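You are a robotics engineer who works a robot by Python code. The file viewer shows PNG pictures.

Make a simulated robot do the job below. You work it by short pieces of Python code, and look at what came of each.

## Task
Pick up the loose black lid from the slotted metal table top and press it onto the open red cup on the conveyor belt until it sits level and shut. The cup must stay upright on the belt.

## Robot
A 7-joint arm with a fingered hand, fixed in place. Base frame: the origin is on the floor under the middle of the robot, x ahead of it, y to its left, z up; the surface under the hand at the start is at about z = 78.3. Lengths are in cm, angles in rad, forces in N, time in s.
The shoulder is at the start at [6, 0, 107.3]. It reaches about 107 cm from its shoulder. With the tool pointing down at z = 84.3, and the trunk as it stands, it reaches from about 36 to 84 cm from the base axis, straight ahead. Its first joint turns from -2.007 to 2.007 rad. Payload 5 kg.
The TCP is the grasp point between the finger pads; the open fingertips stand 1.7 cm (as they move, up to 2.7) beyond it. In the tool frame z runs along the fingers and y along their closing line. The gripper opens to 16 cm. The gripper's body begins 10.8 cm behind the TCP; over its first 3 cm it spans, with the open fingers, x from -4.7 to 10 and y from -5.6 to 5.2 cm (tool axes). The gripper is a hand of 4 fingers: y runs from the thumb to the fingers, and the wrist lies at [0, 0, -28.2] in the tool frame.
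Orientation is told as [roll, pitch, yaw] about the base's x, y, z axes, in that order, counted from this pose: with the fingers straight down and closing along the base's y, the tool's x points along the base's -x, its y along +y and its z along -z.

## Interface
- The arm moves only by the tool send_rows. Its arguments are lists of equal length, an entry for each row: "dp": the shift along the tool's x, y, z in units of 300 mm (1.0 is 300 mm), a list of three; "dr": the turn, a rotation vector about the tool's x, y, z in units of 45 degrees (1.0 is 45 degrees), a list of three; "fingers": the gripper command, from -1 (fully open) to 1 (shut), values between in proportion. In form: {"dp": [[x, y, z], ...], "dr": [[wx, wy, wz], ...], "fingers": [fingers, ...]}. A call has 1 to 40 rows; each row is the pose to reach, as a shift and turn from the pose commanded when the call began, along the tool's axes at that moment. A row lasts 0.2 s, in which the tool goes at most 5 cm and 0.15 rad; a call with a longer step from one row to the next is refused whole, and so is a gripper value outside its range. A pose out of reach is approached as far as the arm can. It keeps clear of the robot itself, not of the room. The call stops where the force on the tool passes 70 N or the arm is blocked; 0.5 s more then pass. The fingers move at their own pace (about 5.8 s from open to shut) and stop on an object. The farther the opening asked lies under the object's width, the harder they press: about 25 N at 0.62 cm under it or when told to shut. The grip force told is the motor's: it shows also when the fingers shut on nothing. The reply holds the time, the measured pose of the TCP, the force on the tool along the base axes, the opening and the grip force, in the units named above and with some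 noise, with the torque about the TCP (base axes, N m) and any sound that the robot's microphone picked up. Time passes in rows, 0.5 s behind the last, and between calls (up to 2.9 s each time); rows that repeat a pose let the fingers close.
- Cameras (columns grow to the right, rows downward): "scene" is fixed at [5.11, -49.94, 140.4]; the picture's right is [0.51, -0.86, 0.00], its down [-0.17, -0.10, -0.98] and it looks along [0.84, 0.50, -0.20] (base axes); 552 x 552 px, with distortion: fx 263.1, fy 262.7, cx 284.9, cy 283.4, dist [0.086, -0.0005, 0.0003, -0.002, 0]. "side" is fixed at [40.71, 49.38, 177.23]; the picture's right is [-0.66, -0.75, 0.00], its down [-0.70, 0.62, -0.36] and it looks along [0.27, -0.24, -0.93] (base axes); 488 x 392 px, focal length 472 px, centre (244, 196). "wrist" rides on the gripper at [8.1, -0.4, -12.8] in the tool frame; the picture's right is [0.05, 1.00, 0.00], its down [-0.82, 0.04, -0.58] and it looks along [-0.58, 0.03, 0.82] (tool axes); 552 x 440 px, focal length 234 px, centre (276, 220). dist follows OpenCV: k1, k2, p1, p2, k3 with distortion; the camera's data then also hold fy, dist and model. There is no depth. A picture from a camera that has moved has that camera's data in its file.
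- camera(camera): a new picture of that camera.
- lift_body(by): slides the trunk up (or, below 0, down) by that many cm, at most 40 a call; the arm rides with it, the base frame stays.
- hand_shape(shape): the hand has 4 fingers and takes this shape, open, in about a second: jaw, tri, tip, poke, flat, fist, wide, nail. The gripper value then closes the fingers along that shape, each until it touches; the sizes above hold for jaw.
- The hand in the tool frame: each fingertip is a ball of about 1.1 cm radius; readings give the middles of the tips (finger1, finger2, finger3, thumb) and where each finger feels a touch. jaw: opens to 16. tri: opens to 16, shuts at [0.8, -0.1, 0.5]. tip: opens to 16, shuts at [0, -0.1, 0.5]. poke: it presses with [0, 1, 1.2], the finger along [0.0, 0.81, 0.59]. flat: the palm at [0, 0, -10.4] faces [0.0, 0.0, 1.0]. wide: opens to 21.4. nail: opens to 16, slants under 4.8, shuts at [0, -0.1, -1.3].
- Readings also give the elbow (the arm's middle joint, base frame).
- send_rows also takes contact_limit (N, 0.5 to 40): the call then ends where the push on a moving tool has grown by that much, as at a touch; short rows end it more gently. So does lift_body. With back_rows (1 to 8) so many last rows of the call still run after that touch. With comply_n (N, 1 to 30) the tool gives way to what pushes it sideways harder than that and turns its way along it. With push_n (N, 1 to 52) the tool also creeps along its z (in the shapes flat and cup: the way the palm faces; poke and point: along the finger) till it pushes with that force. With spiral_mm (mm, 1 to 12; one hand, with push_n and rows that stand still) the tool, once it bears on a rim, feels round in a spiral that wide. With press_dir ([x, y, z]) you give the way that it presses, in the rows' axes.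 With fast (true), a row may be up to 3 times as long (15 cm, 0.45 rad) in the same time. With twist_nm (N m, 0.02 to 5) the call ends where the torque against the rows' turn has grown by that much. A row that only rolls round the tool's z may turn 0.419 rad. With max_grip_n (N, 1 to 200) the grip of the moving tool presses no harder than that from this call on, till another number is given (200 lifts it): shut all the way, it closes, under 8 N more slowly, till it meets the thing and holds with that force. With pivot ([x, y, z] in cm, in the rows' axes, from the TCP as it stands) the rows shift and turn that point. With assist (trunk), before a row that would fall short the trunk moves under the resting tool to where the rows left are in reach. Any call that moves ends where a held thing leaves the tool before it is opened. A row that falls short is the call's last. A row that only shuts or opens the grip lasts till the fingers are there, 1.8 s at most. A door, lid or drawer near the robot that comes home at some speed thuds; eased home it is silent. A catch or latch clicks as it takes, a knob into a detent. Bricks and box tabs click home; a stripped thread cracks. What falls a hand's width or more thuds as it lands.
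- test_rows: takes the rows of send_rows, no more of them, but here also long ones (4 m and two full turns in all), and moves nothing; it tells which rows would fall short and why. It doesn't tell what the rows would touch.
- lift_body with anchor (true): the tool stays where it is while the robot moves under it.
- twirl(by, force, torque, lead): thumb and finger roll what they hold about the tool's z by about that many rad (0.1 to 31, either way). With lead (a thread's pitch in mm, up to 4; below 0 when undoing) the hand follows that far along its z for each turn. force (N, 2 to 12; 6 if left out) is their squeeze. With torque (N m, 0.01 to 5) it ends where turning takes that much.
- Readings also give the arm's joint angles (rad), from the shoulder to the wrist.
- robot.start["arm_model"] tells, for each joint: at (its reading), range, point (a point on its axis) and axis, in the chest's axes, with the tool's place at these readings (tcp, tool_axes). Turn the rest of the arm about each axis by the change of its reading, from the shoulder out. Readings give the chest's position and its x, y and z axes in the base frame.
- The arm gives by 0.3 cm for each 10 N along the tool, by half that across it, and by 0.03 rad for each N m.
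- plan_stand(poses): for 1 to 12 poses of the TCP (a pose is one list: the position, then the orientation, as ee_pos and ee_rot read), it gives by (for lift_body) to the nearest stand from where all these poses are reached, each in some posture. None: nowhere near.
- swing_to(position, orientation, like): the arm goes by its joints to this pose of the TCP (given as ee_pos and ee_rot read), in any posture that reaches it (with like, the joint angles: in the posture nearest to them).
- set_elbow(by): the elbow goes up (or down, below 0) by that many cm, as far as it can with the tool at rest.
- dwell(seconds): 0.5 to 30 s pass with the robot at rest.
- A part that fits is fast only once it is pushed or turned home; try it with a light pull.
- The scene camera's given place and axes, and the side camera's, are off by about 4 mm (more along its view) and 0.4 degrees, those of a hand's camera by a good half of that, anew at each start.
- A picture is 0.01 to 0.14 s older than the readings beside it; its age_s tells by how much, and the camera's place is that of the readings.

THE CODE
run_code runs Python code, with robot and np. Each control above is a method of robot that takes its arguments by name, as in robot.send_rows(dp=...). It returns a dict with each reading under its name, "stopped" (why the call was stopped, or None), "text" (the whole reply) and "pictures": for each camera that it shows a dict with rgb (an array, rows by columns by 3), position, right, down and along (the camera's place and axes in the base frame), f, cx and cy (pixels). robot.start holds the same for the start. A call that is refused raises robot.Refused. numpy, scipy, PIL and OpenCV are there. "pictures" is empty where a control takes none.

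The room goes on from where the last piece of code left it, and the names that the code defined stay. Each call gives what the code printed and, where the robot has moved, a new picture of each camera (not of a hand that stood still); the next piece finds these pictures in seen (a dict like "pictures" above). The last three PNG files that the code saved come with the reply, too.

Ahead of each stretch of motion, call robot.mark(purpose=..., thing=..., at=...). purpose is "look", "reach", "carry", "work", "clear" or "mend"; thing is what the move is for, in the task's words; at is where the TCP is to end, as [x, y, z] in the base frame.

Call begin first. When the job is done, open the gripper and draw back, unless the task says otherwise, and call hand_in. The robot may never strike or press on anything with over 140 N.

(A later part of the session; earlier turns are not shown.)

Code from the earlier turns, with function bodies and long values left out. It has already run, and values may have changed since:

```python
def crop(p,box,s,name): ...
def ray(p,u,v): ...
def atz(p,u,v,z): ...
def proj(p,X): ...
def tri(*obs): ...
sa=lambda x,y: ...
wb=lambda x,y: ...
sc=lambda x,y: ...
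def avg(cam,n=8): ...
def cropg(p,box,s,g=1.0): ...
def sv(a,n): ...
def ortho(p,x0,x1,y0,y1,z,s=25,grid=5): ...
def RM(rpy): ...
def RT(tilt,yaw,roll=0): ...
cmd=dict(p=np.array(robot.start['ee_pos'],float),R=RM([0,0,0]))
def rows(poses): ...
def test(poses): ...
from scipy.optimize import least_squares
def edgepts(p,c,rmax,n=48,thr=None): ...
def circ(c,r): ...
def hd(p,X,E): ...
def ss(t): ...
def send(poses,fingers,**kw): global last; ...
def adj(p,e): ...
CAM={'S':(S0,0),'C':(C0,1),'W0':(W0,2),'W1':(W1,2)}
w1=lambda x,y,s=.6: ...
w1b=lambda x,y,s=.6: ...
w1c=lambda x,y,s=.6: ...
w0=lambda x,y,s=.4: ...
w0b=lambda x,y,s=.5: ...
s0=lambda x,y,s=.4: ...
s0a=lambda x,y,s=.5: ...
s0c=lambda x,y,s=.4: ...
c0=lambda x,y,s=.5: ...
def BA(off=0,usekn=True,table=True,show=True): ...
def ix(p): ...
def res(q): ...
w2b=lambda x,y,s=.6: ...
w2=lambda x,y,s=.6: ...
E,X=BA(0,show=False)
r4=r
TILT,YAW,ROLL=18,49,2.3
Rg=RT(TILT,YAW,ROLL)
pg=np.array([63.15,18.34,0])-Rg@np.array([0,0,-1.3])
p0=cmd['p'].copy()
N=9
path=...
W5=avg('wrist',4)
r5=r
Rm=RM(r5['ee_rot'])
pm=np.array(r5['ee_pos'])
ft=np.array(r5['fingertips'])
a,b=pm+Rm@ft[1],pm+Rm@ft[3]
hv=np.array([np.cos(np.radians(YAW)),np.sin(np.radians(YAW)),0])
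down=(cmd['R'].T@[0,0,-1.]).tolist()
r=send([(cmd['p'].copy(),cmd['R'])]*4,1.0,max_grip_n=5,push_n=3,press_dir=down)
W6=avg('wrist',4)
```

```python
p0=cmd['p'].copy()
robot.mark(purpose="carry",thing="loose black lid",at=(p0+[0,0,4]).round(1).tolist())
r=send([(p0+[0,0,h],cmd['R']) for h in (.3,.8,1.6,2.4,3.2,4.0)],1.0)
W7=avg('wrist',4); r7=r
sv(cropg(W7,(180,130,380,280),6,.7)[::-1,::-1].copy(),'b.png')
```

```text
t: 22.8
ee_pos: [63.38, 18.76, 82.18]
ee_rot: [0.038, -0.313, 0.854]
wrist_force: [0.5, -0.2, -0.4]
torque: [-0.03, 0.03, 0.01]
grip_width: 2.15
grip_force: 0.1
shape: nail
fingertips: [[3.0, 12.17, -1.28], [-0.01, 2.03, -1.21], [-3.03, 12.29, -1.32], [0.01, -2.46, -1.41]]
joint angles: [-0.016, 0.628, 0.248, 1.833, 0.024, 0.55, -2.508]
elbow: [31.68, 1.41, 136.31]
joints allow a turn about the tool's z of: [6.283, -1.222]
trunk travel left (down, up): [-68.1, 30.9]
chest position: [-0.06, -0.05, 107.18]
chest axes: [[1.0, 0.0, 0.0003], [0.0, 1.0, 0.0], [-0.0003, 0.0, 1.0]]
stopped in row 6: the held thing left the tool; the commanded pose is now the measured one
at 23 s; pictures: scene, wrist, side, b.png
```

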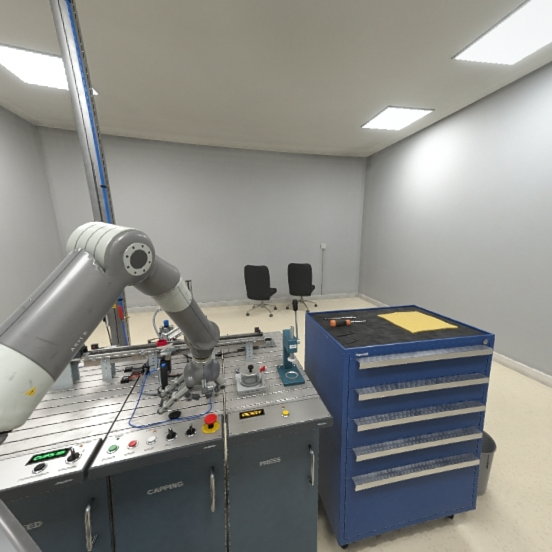

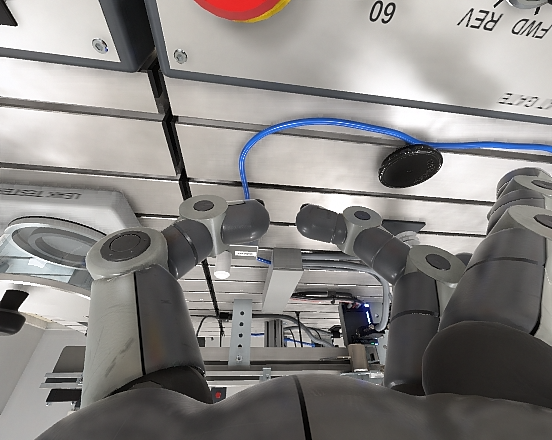

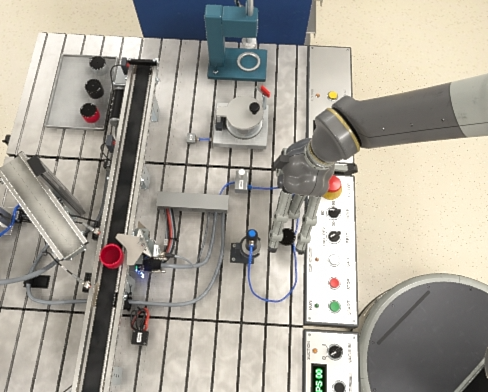

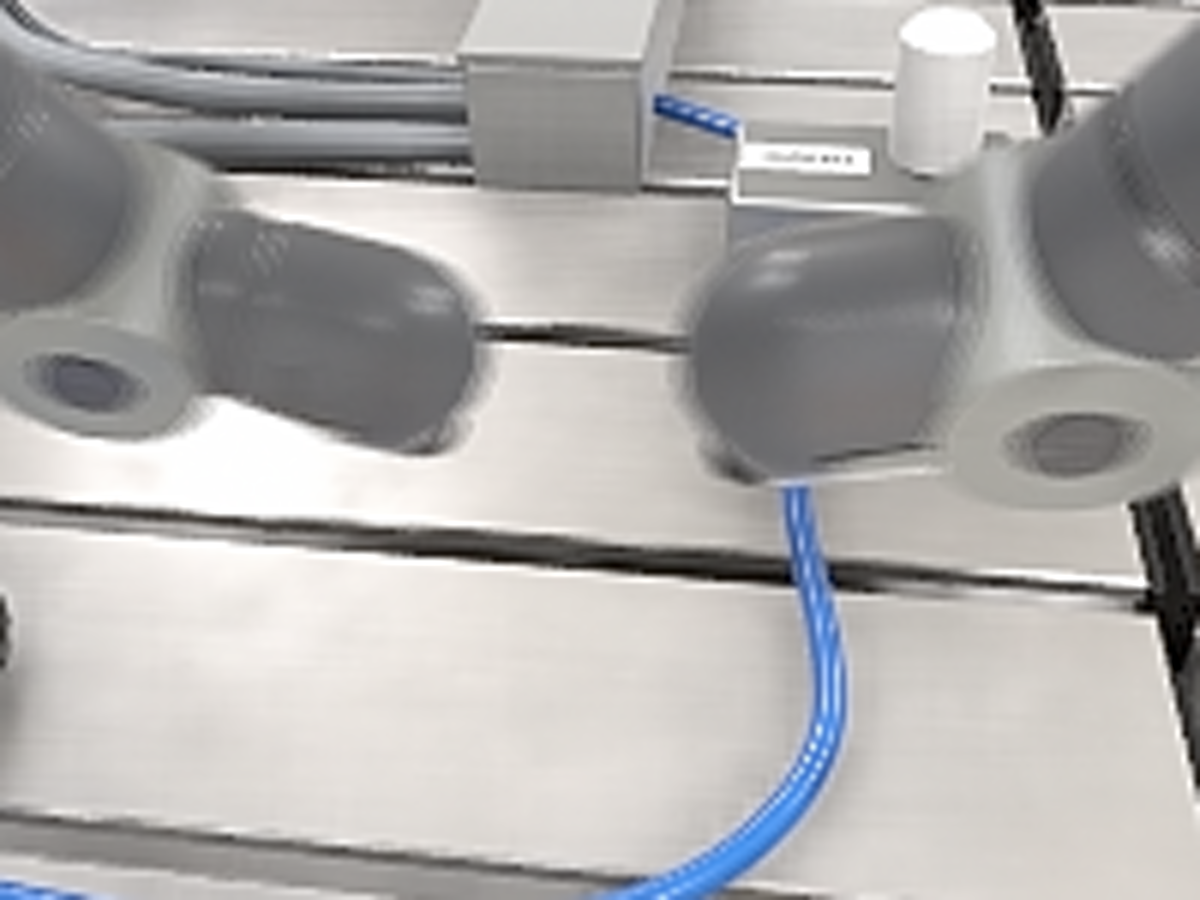

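```python
W8=avg('wrist',6); S8=avg('side',6); C8=avg('scene',6)
sv(cropg(W8,(365,125,465,205),12,.5)[::-1,::-1].copy(),'a.png')
sv(np.hstack([cropg(S8,(220,180,330,310),7),cropg(C8,(130,350,230,480),7)]),'b.png')
sv(ortho(ix(adj(W8,E[2])),44,72,10,36,78.5,s=40,grid=2),'c.png')
```

```text
at 23 s; pictures: a.png, b.png, c.png
```

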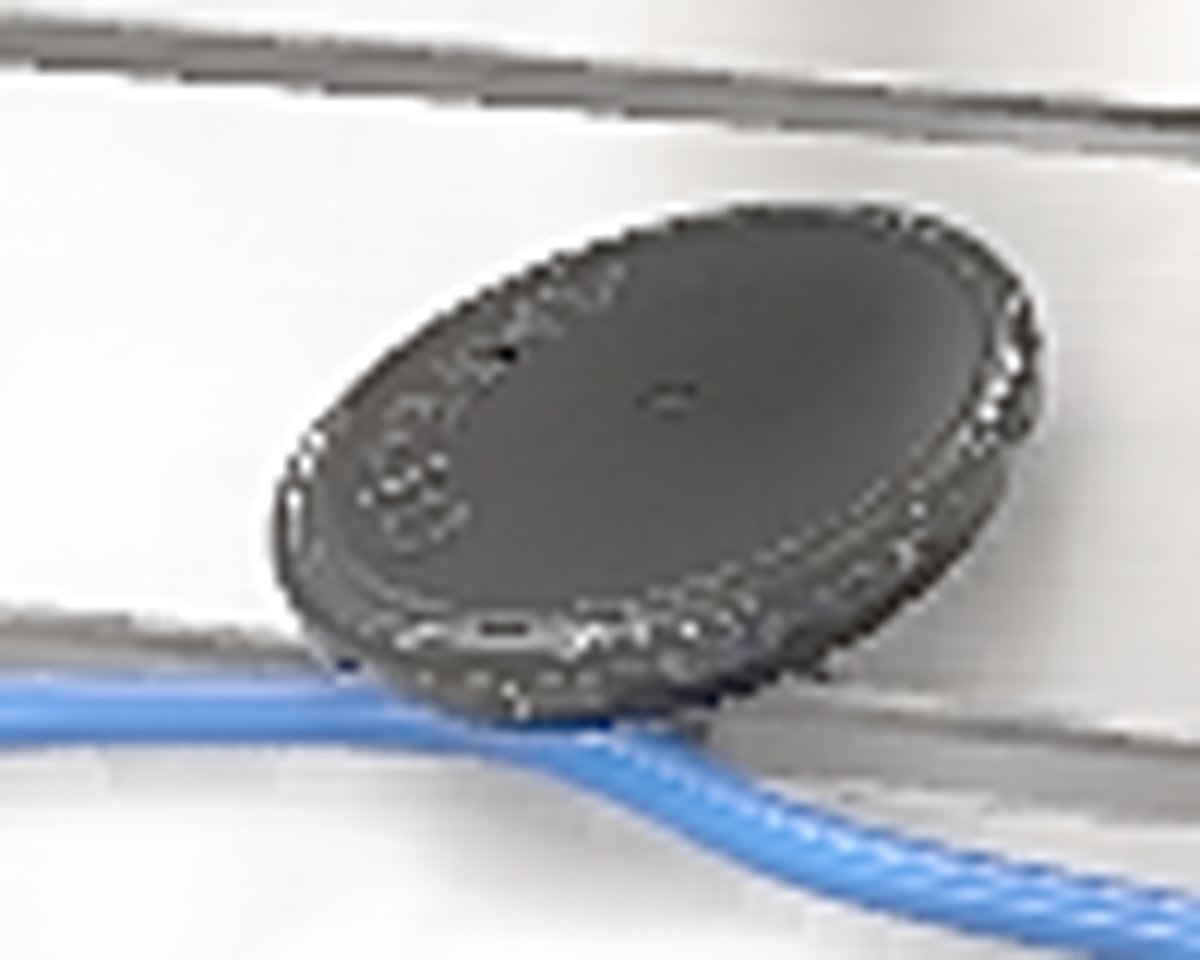

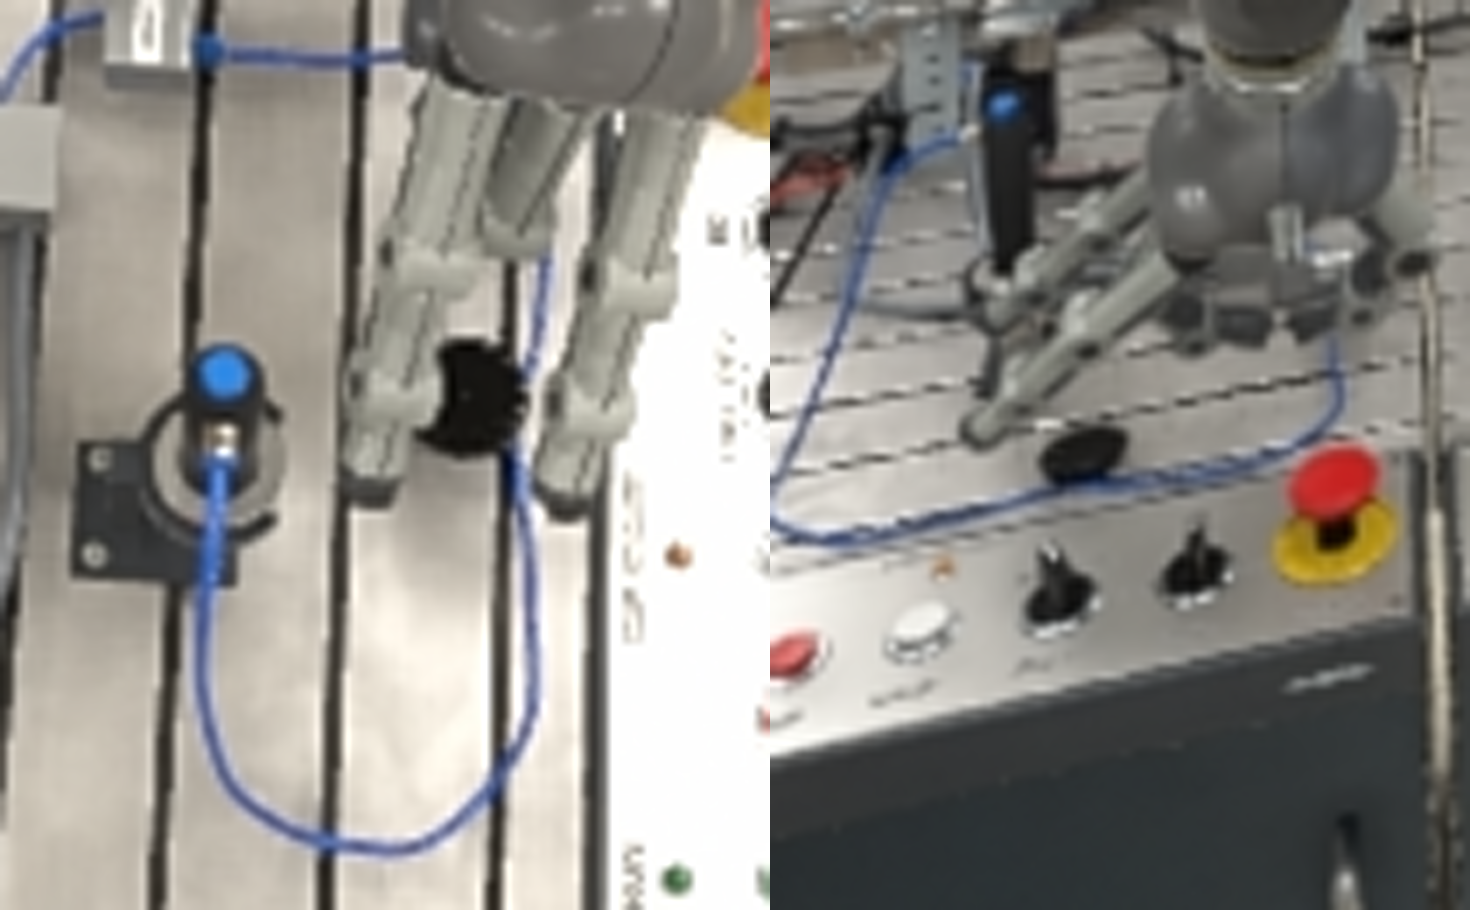

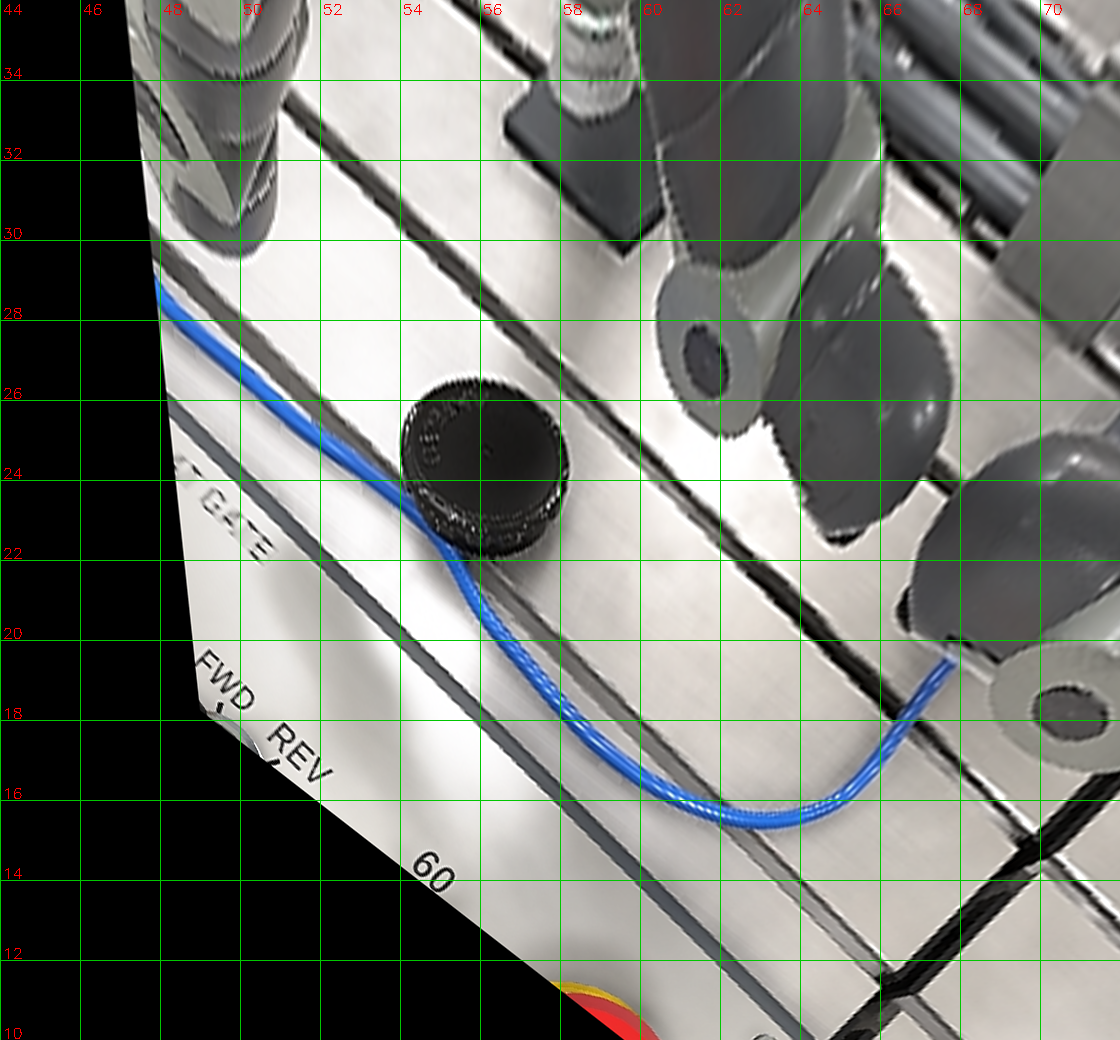

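```python
sv(cropg(W5,(246,175,326,240),16,.4)[::-1,::-1].copy(),'a.png')
sv(cropg(W8,(372,135,452,195),16,.35)[::-1,::-1].copy(),'b.png')
sv(np.hstack([W6['rgb'],W8['rgb']]),'c.png')
print(atz(adj(W8,E[2]),465-668/12,205-398/12,79.3))
```

```text
[56.20161214 23.79716796 79.3       ]
at 23 s; pictures: a.png, b.png, c.png
```

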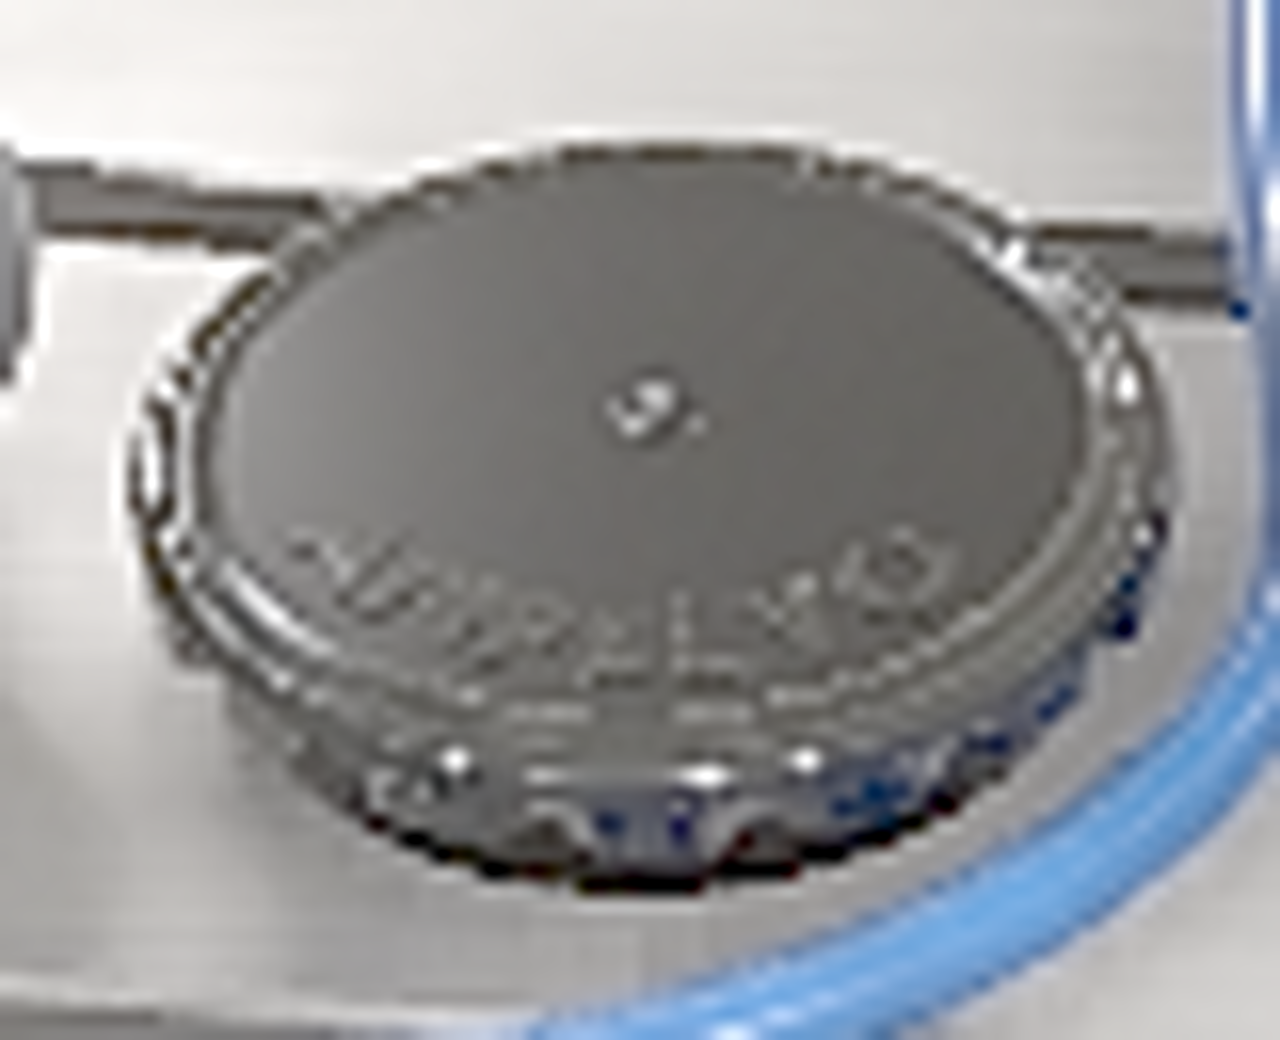

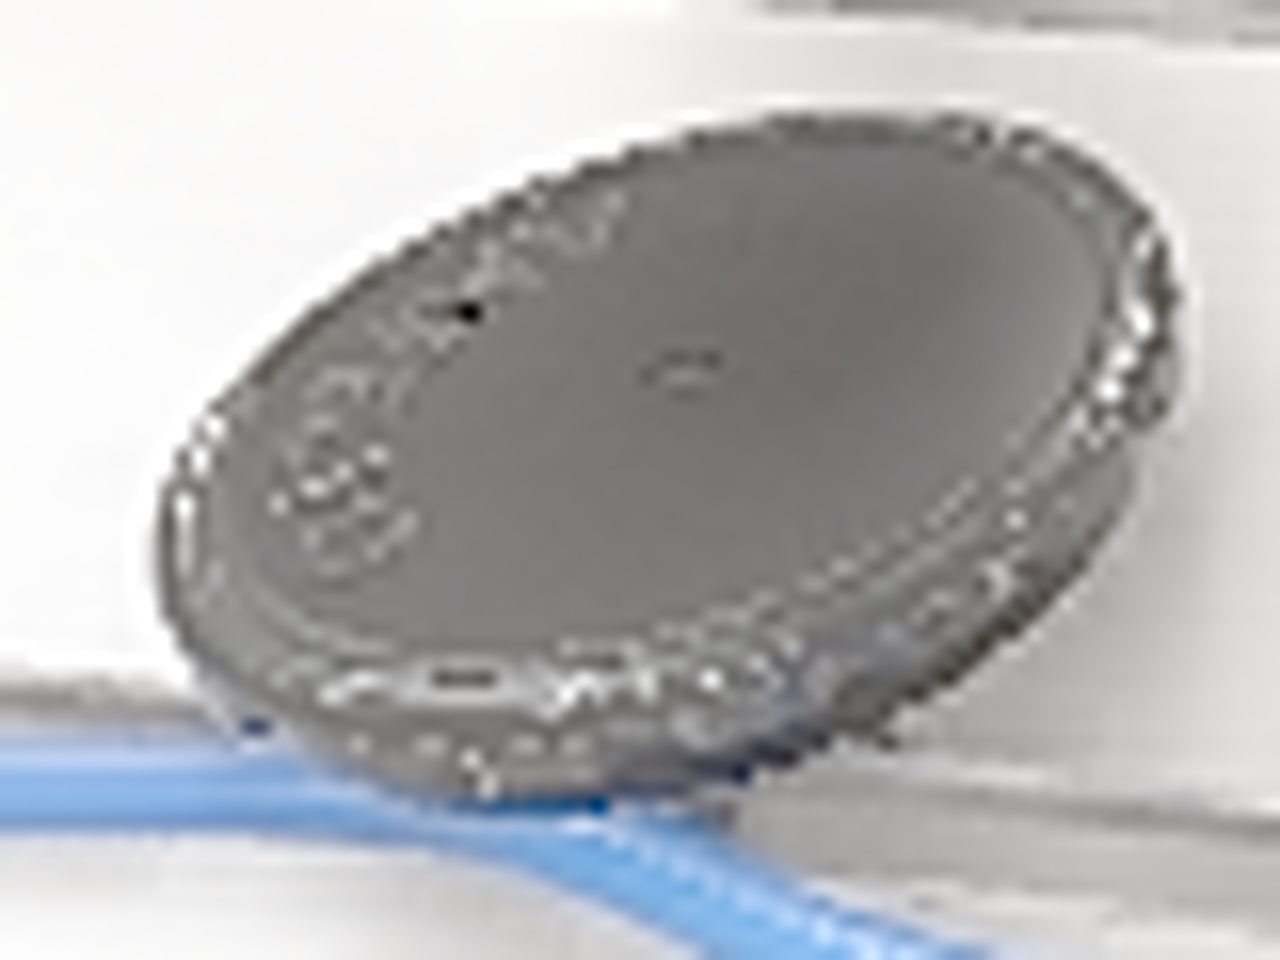

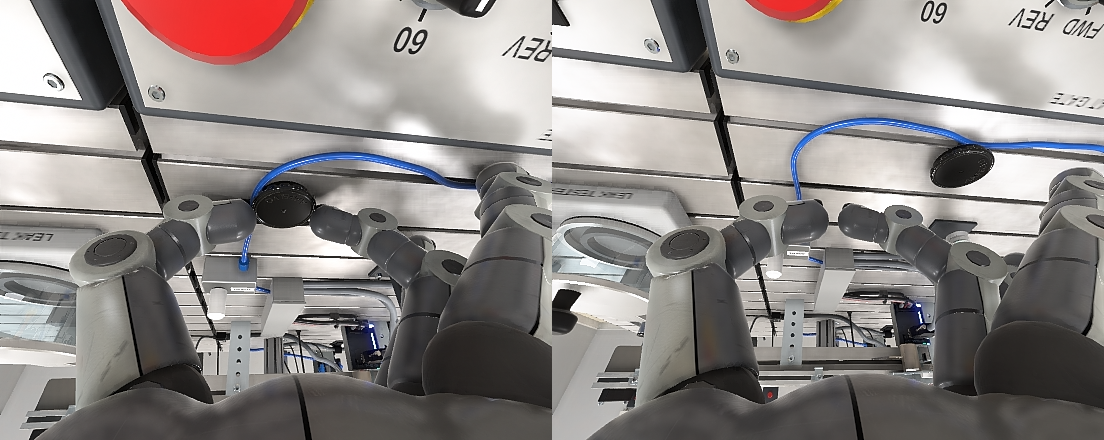

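```python
def rings_fit(views):
    names=['inner','top','fb','plug']
    def res(q):
        o=[]; rad=dict(zip(names,q[:4])); zz=dict(zip(names,[*q[4:7],78.3]))
        for i,(p,f,D) in enumerate(views):
            c=q[8+2*i:10+2*i]
            for n,pts in D.items():
                for x,y in pts:
                    u,v=f(x,y)
                    if n=='dot': o+=list(atz(p,u,v,q[7])[:2]-c)
                    else: o.append(np.linalg.norm(atz(p,u,v,zz[n])[:2]-c)-rad[n])
        return np.array(o)
    q0=[1.66,1.9,1.93,1.7,79.2,79.1,78.8,79.25]
    for p,f,D in views: q0+=list(atz(p,*f(*D['dot'][0]),79.25)[:2])
    s=least_squares(res,q0); sd=np.sqrt(np.diag(np.linalg.inv(s.jac.T@s.jac)))*s.fun.std()
    print(s.x.round(2),sd.round(2),s.fun.std())
V5=(adj(W5,E[2]),lambda x,y:(326-x/16,240-y/16),dict(dot=[(648,406)],inner=[(205,450),(1085,420),(240,595),(310,645),(550,712),(790,697),(1020,590),(1005,270),(310,255),(650,150)],
   top=[(140,470),(170,545),(280,685),(455,760),(700,775),(805,760),(1150,530),(1145,385),(170,380)],fb=[(190,662),(650,868),(1130,640),(150,590),(1163,560)],plug=[(228,720),(380,832),(500,882),(650,895),(800,877),(950,822),(1082,705)]))
V8=(adj(W8,E[2]),lambda x,y:(452-x/16,195-y/16),dict(dot=[(685,372)],inner=[(1110,290),(1080,200),(1010,460),(860,575),(650,645),(290,620),(225,520),(400,255),(650,155),(850,125)],
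   top=[(1160,310),(1135,390),(1020,520),(715,685),(345,700),(170,530),(195,450),(1150,230)],fb=[(1150,430),(255,738),(1178,370),(185,680)],plug=[(1135,490),(1080,580),(1000,655),(900,715),(750,778),(600,805)]))
rings_fit([V5]);rings_fit([V8]);rings_fit([V5,V8])
```

```text
[ 1.76  1.97  1.99  1.85 79.08 78.99 78.59 79.1  63.49 18.46] [0.01 0.02 0.02 0.05 0.05 0.05 0.06 0.05 0.03 0.05] 0.03130721102215476
[ 1.7   1.99  2.11  1.72 79.13 79.18 78.99 79.14 56.22 23.97] [0.03 0.04 0.06 0.2  0.19 0.19 0.23 0.2  0.02 0.22] 0.06521452737826136
[ 1.73  1.98  2.04  1.81 79.08 79.05 78.72 79.1  63.48 18.44 56.2  24.06] [0.02 0.02 0.03 0.07 0.07 0.08 0.1  0.08 0.05 0.08 0.02 0.09] 0.05844374363190719
at 23 s; pictures: none, as the robot has not moved
```

```python
cmd['p']=np.array(r7['ee_pos'],float); cmd['R']=RM(r7['ee_rot'])
e0=np.degrees([-r7['ee_rot'][1],r7['ee_rot'][2],r7['ee_rot'][0]])
TILT,YAW,ROLL=15,46,0
e1=np.array([TILT,YAW,ROLL]); Rg=RT(*e1)
Lxy=np.array([56.2,24.05,0])
p1=Lxy-Rg@np.array([0,0,-1.3]); p1[2]=80.0
p0=cmd['p'].copy(); N=10; path=[]
for i in range(1,N+1):
    t=i/N; path.append((p0+(p1-p0)*np.array([ss(t/.8),ss(t/.8),ss((t-.4)/.6)]),RT(*(e0+(e1-e0)*ss((t-.2)/.6)))))
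for p,R in path:
    print([round(np.linalg.norm((p+R@q)[:2]-[58.57,31.58]),1) for q in ([-3,12.5,-1.5],[-3,10.5,-3.5],[-3,7.5,-6.5],[-3,4,-10])],round((p+R@[3,12.5,-1.5])[2]-1.1,2))
robot.mark(purpose="mend",thing="loose black lid",at=p1.round(1).tolist())
r=send(path,1-4.7/8)
W9=avg('wrist',4); r9=r
sv(cropg(W9,(180,140,380,280),6,.6)[::-1,::-1].copy(),'b.png')
```

```text
[np.float64(4.3), np.float64(5.0), np.float64(7.3), np.float64(10.5)] 82.03
[np.float64(4.7), np.float64(4.9), np.float64(6.7), np.float64(9.8)] 82.03
[np.float64(5.4), np.float64(5.0), np.float64(6.1), np.float64(8.8)] 82.01
[np.float64(6.4), np.float64(5.6), np.float64(5.7), np.float64(7.8)] 81.96
[np.float64(7.6), np.float64(6.4), np.float64(5.8), np.float64(7.0)] 81.73
[np.float64(8.7), np.float64(7.4), np.float64(6.1), np.float64(6.6)] 81.26
[np.float64(9.6), np.float64(8.1), np.float64(6.6), np.float64(6.4)] 80.68
[np.float64(9.9), np.float64(8.4), np.float64(6.8), np.float64(6.4)] 80.14
[np.float64(9.9), np.float64(8.4), np.float64(6.8), np.float64(6.4)] 79.73
[np.float64(9.9), np.float64(8.4), np.float64(6.8), np.float64(6.4)] 79.57
t: 25.8
ee_pos: [56.44, 24.27, 79.88]
ee_rot: [0.004, -0.263, 0.805]
wrist_force: [0.1, -0.6, 0.4]
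torque: [0.02, -0.03, 0.01]
grip_width: 4.75
grip_force: 0.2
shape: nail
fingertips: [[3.04, 12.4, -1.44], [0.01, 3.4, -1.12], [-2.95, 12.42, -1.53], [0.0, -3.62, -1.43]]
joint angles: [-0.274, 0.572, 0.14, 1.988, 0.009, 0.401, -2.192]
elbow: [29.43, 7.25, 137.81]
joints allow a turn about the tool's z of: [6.283, -1.571]
trunk travel left (down, up): [-68.1, 30.9]
chest position: [-0.02, -0.04, 107.18]
chest axes: [[1.0, 0.0, -0.0001], [0.0, 1.0, -0.0001], [0.0001, 0.0001, 1.0]]
at 26 s; pictures: scene, wrist, side, b.png
```

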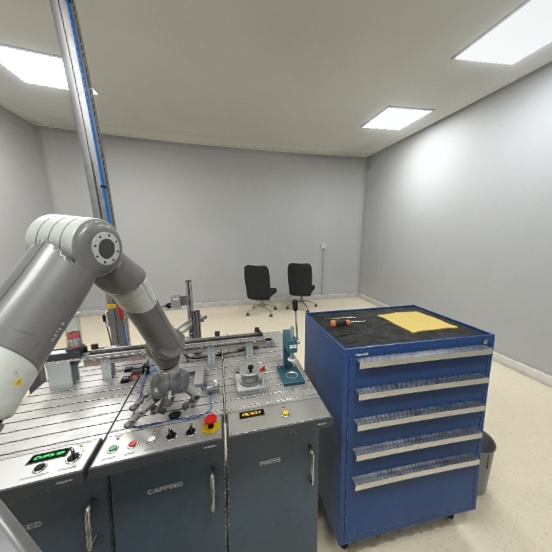

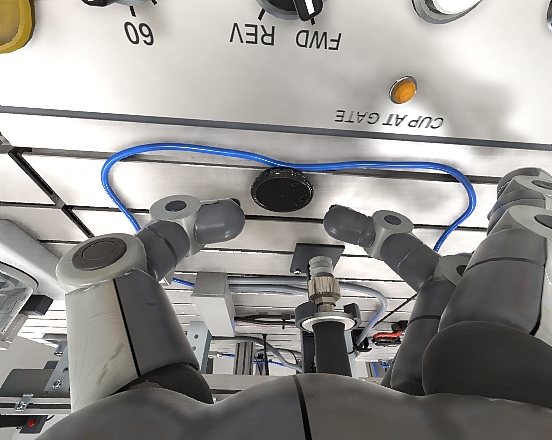

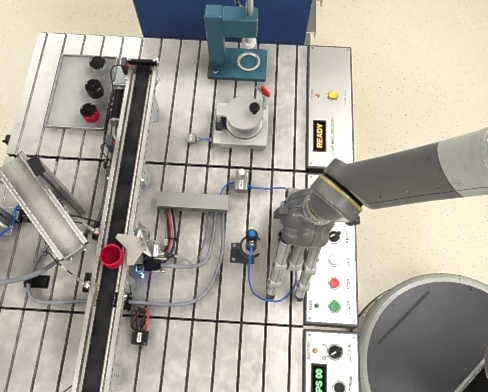

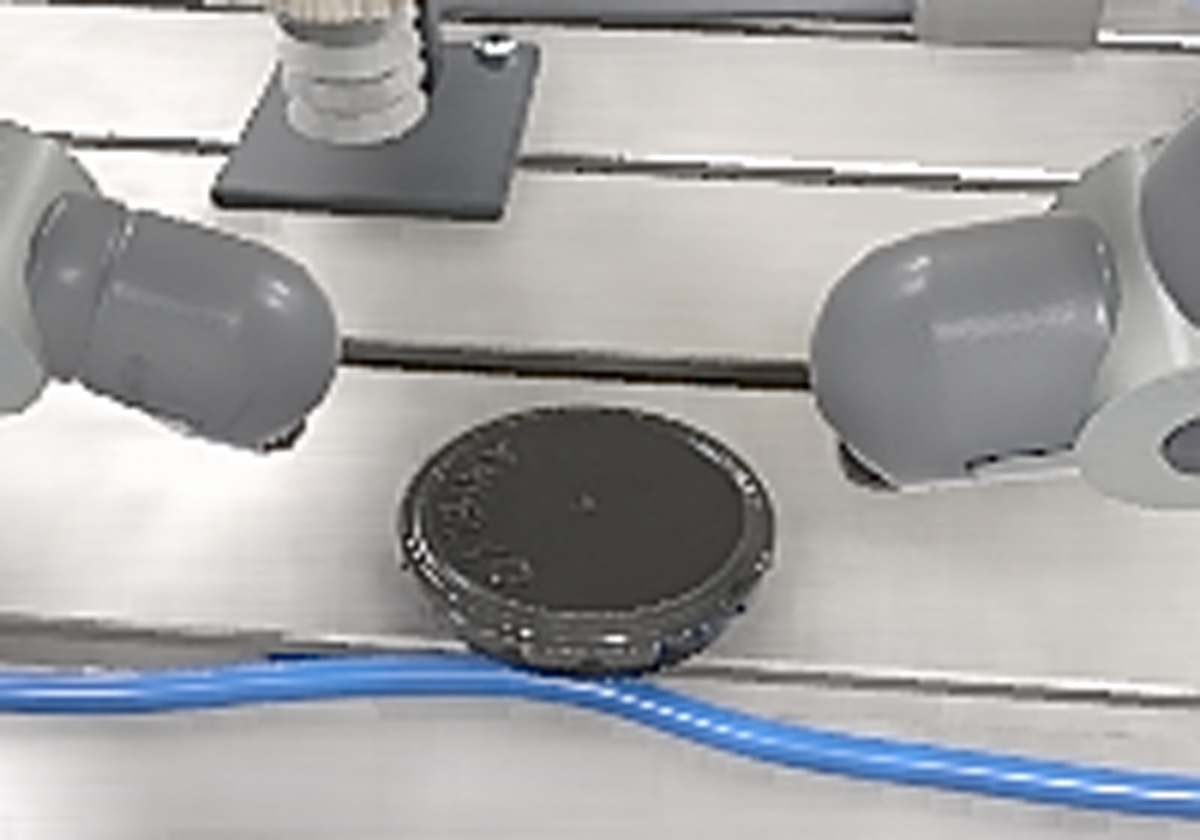

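```python
L9=atz(adj(W9,E[2]),380-584/6,280-502/6,79.12); print(L9)
pm=np.array(r9['ee_pos']); cmd['p']=pm.copy()
pg=L9-Rg@np.array([0,0,-1.3]); pg[2]=78.45; print(pg-pm)
assert np.linalg.norm((pg-pm)[:2])<.6
robot.mark(purpose="reach",thing="loose black lid",at=pg.round(1).tolist())
N=5
path=[(pm+(pg-pm)*np.array([ss(i/N/.4),ss(i/N/.4),ss(i/N)]),Rg) for i in range(1,N+1)]
r=send(path,1-4.7/8,contact_limit=6)
W10=avg('wrist',4); r10=r
sv(cropg(W10,(180,150,380,290),6,.6)[::-1,::-1].copy(),'b.png')
```

```text
[56.2341198  23.78188251 79.12      ]
[ 0.02784786 -0.24608499 -1.43      ]
t: 27.3
ee_pos: [56.49, 23.99, 78.5]
ee_rot: [0.002, -0.263, 0.801]
wrist_force: [1.1, -0.9, 1.9]
torque: [0.12, 0.18, -0.04]
grip_width: 4.75
grip_force: 0.2
shape: nail
fingertips: [[2.99, 12.59, -1.55], [0.01, 3.4, -1.12], [-2.95, 12.42, -1.53], [0.0, -3.62, -1.43]]
touch: [[3.55, 12.5, -1.02], -, -, -]
joint angles: [-0.276, 0.599, 0.136, 1.99, 0.01, 0.37, -2.182]
elbow: [29.93, 7.3, 137.05]
joints allow a turn about the tool's z of: [6.283, -1.745]
trunk travel left (down, up): [-68.1, 30.9]
chest position: [-0.03, -0.01, 107.18]
chest axes: [[1.0, 0.0, 0.0], [0.0, 1.0, -0.0004], [0.0, 0.0004, 1.0]]
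at 27 s; pictures: scene, wrist, side, b.png
```

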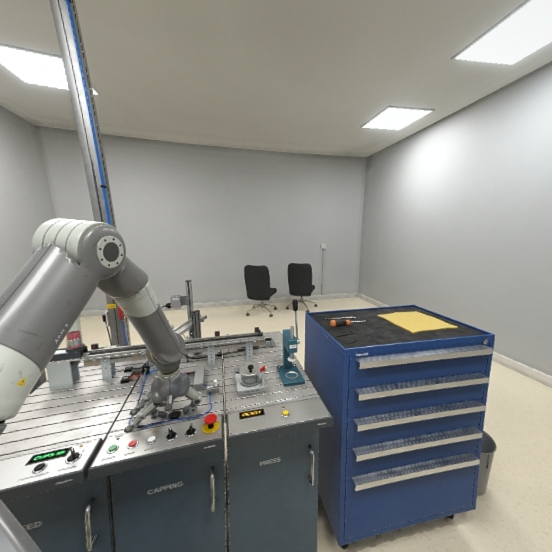

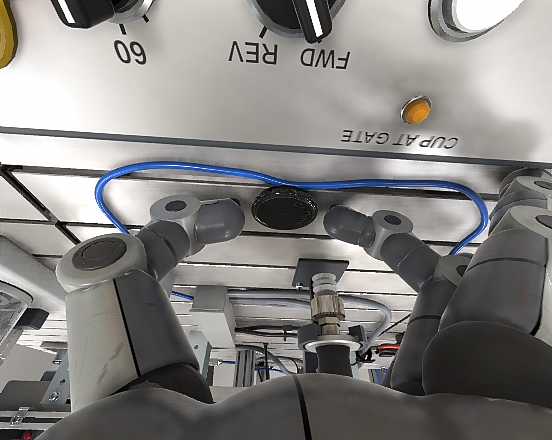

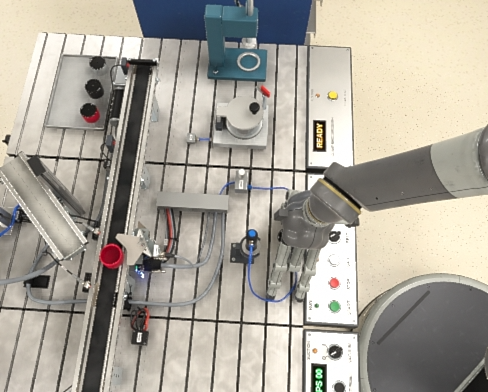

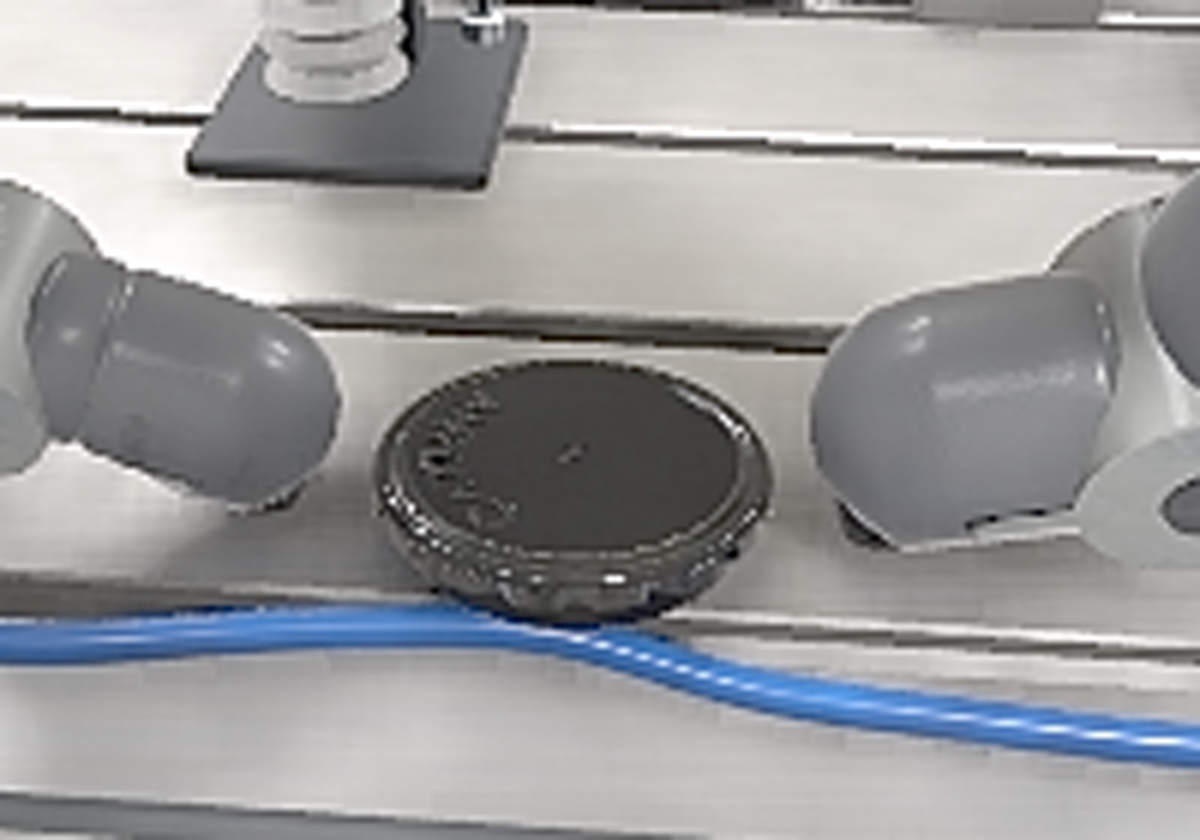

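```python
hv=np.array([np.cos(np.radians(YAW)),np.sin(np.radians(YAW)),0])
Rm=RM(r10['ee_rot']); pm=np.array(r10['ee_pos'])
L10=atz(adj(W10,E[2]),380-571/6,290-454/6,79.12); print(L10,(pm+Rm@[0,0,-1.3]-L10)@hv,Rm.T@(L10-pm))
p0=cmd['p'].copy()
r=send([(p0+[0,0,-.15],RT(15,46,-.2)),(p0+[0,0,-.3],RT(15,46,-.4))],1-4.7/8,contact_limit=7)
```

```text
[56.41471891 23.88229399 79.12      ] -0.20820383005844553 [-0.0359143  -0.01964157 -0.63244936]
t: 28.0
ee_pos: [56.48, 23.93, 78.42]
ee_rot: [0.007, -0.262, 0.801]
wrist_force: [0.3, -0.3, 3.0]
torque: [0.15, 0.29, -0.03]
grip_width: 4.75
grip_force: 0.0
shape: nail
fingertips: [[2.99, 12.59, -1.55], [0.01, 3.4, -1.12], [-2.95, 12.42, -1.53], [0.0, -3.62, -1.43]]
touch: [[3.46, 12.45, -0.99], [0.58, 2.8, -0.01], -, -]
joint angles: [-0.271, 0.604, 0.14, 1.986, 0.01, 0.372, -2.185]
elbow: [30.17, 7.35, 137.01]
joints allow a turn about the tool's z of: [6.283, -1.745]
trunk travel left (down, up): [-68.1, 30.9]
chest position: [-0.03, -0.04, 107.18]
chest axes: [[1.0, 0.0, 0.0001], [0.0, 1.0, 0.0], [-0.0001, 0.0, 1.0]]
at 28 s; pictures: scene, wrist, side
```

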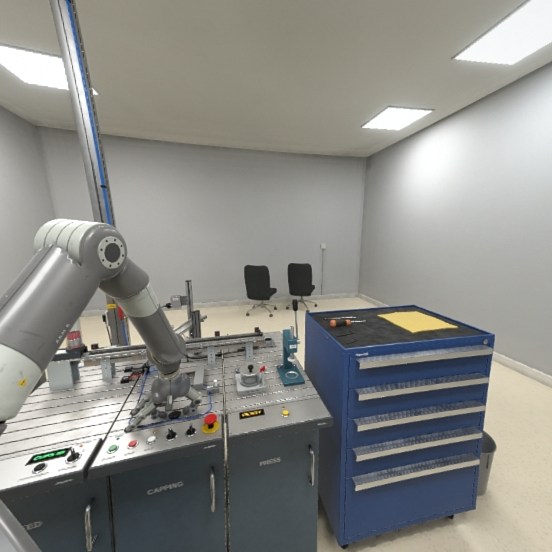

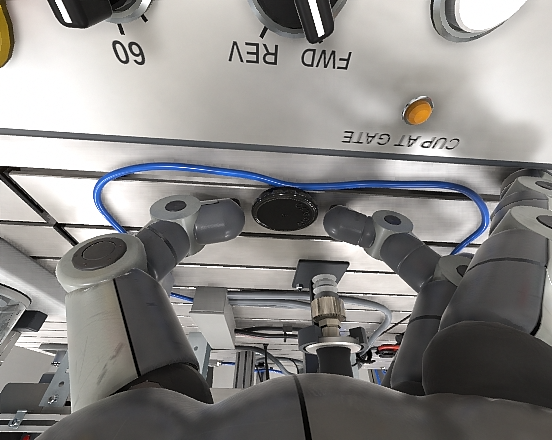

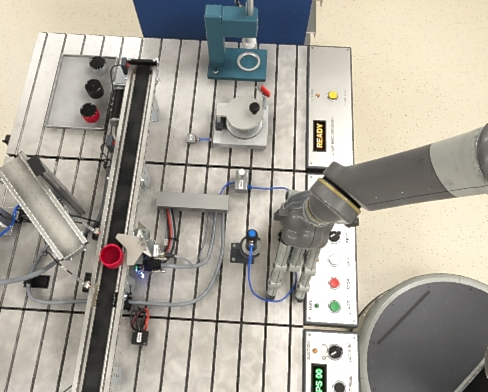

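```python
p0=cmd['p'].copy(); p1=p0+[0,0,-.15]+.08*hv
r=send([(p1,cmd['R'])]*3,1-3.1/8,max_grip_n=4)
W11=avg('wrist',4); r11=r
sv(cropg(W11,(180,150,380,290),6,.6)[::-1,::-1].copy(),'b.png')
```

```text
t: 29.0
ee_pos: [56.48, 24.2, 78.34]
ee_rot: [0.015, -0.261, 0.799]
wrist_force: [0.3, -1.0, 6.1]
mean force: [0.62, -0.45, 6.11]
torque: [0.26, 0.5, 0.03]
grip_width: 3.58
grip_force: 3.5
shape: nail
fingertips: [[2.96, 12.43, -1.49], [-0.05, 2.64, -1.22], [-2.98, 11.8, -0.86], [-0.02, -3.15, -1.3]]
touch: [[3.36, 12.42, -0.66], [0.14, 1.73, -1.25], -, [0.35, -2.09, -0.8]]
joint angles: [-0.262, 0.607, 0.148, 1.983, 0.01, 0.379, -2.192]
elbow: [30.25, 7.17, 136.77]
joints allow a turn about the tool's z of: [6.283, -1.745]
trunk travel left (down, up): [-68.1, 30.9]
chest position: [-0.05, -0.06, 107.18]
chest axes: [[1.0, 0.0, 0.0003], [0.0, 1.0, 0.0001], [-0.0003, -0.0001, 1.0]]
at 29 s; pictures: scene, wrist, side, b.png
```

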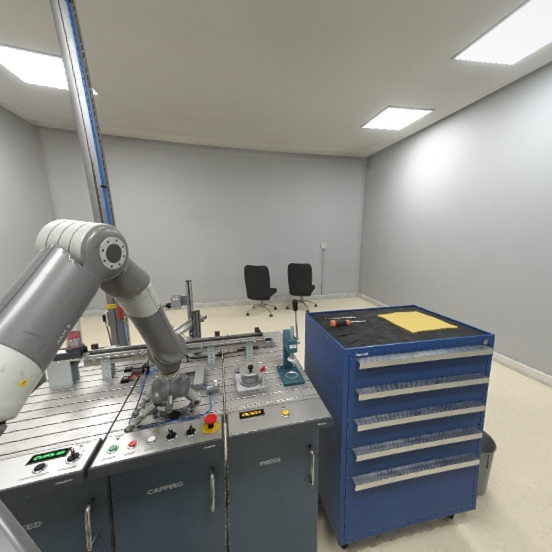

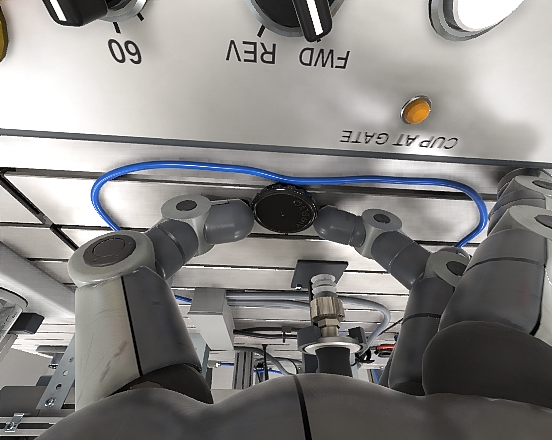

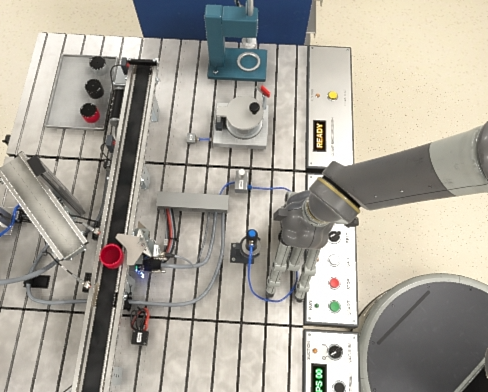

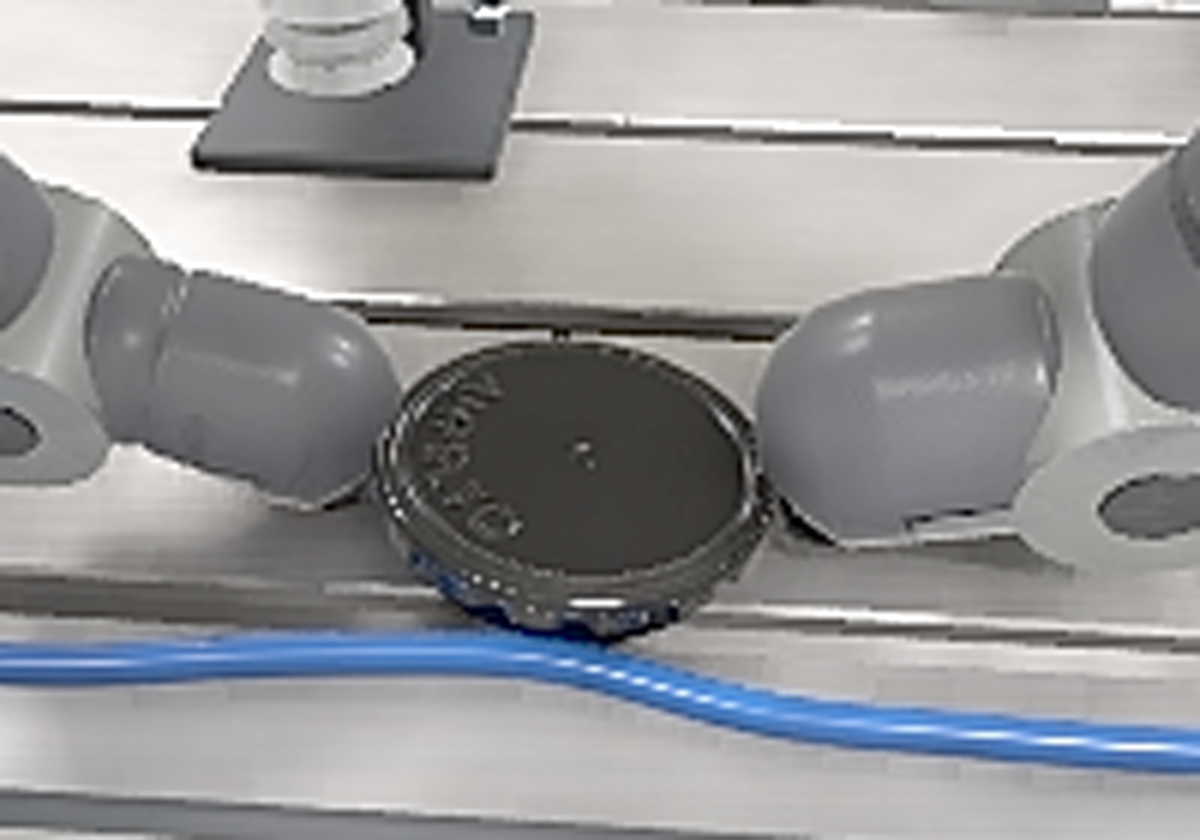

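```python
G=1-3.1/8
p0=cmd['p'].copy()
robot.mark(purpose="carry",thing="loose black lid",at=(p0+[0,0,2.4]).round(1).tolist())
r=send([(p0+[0,0,h],RT(15,46,min(0,-.4+h))) for h in (.25,.55,.9,1.4,2.0,2.4)],G)
W12=avg('wrist',4); r12=r
sv(cropg(W12,(180,150,380,290),6,.6)[::-1,::-1].copy(),'b.png')
sv(cropg(W12,(246,175,326,245),16,.4)[::-1,::-1].copy(),'a.png')
```

```text
t: 30.7
ee_pos: [56.58, 23.95, 80.61]
ee_rot: [0.0, -0.264, 0.804]
wrist_force: [-0.1, 0.8, 0.0]
torque: [-0.01, 0.04, 0.01]
grip_width: 3.12
grip_force: 2.7
shape: nail
fingertips: [[2.91, 10.9, -0.44], [0.04, 2.46, -1.23], [-3.01, 10.99, -0.25], [-0.01, -2.87, -1.4]]
touch: [-, [0.2, 1.66, -1.05], -, [0.61, -2.11, -0.24]]
joint angles: [-0.276, 0.557, 0.136, 1.99, -0.01, 0.415, -2.182]
elbow: [28.62, 6.78, 138.17]
joints allow a turn about the tool's z of: [6.283, -1.571]
trunk travel left (down, up): [-68.1, 30.9]
chest position: [-0.01, -0.04, 107.18]
chest axes: [[1.0, -0.0001, -0.0002], [0.0001, 1.0, -0.0001], [0.0002, 0.0001, 1.0]]
at 31 s; pictures: scene, wrist, side, b.png, a.png
```

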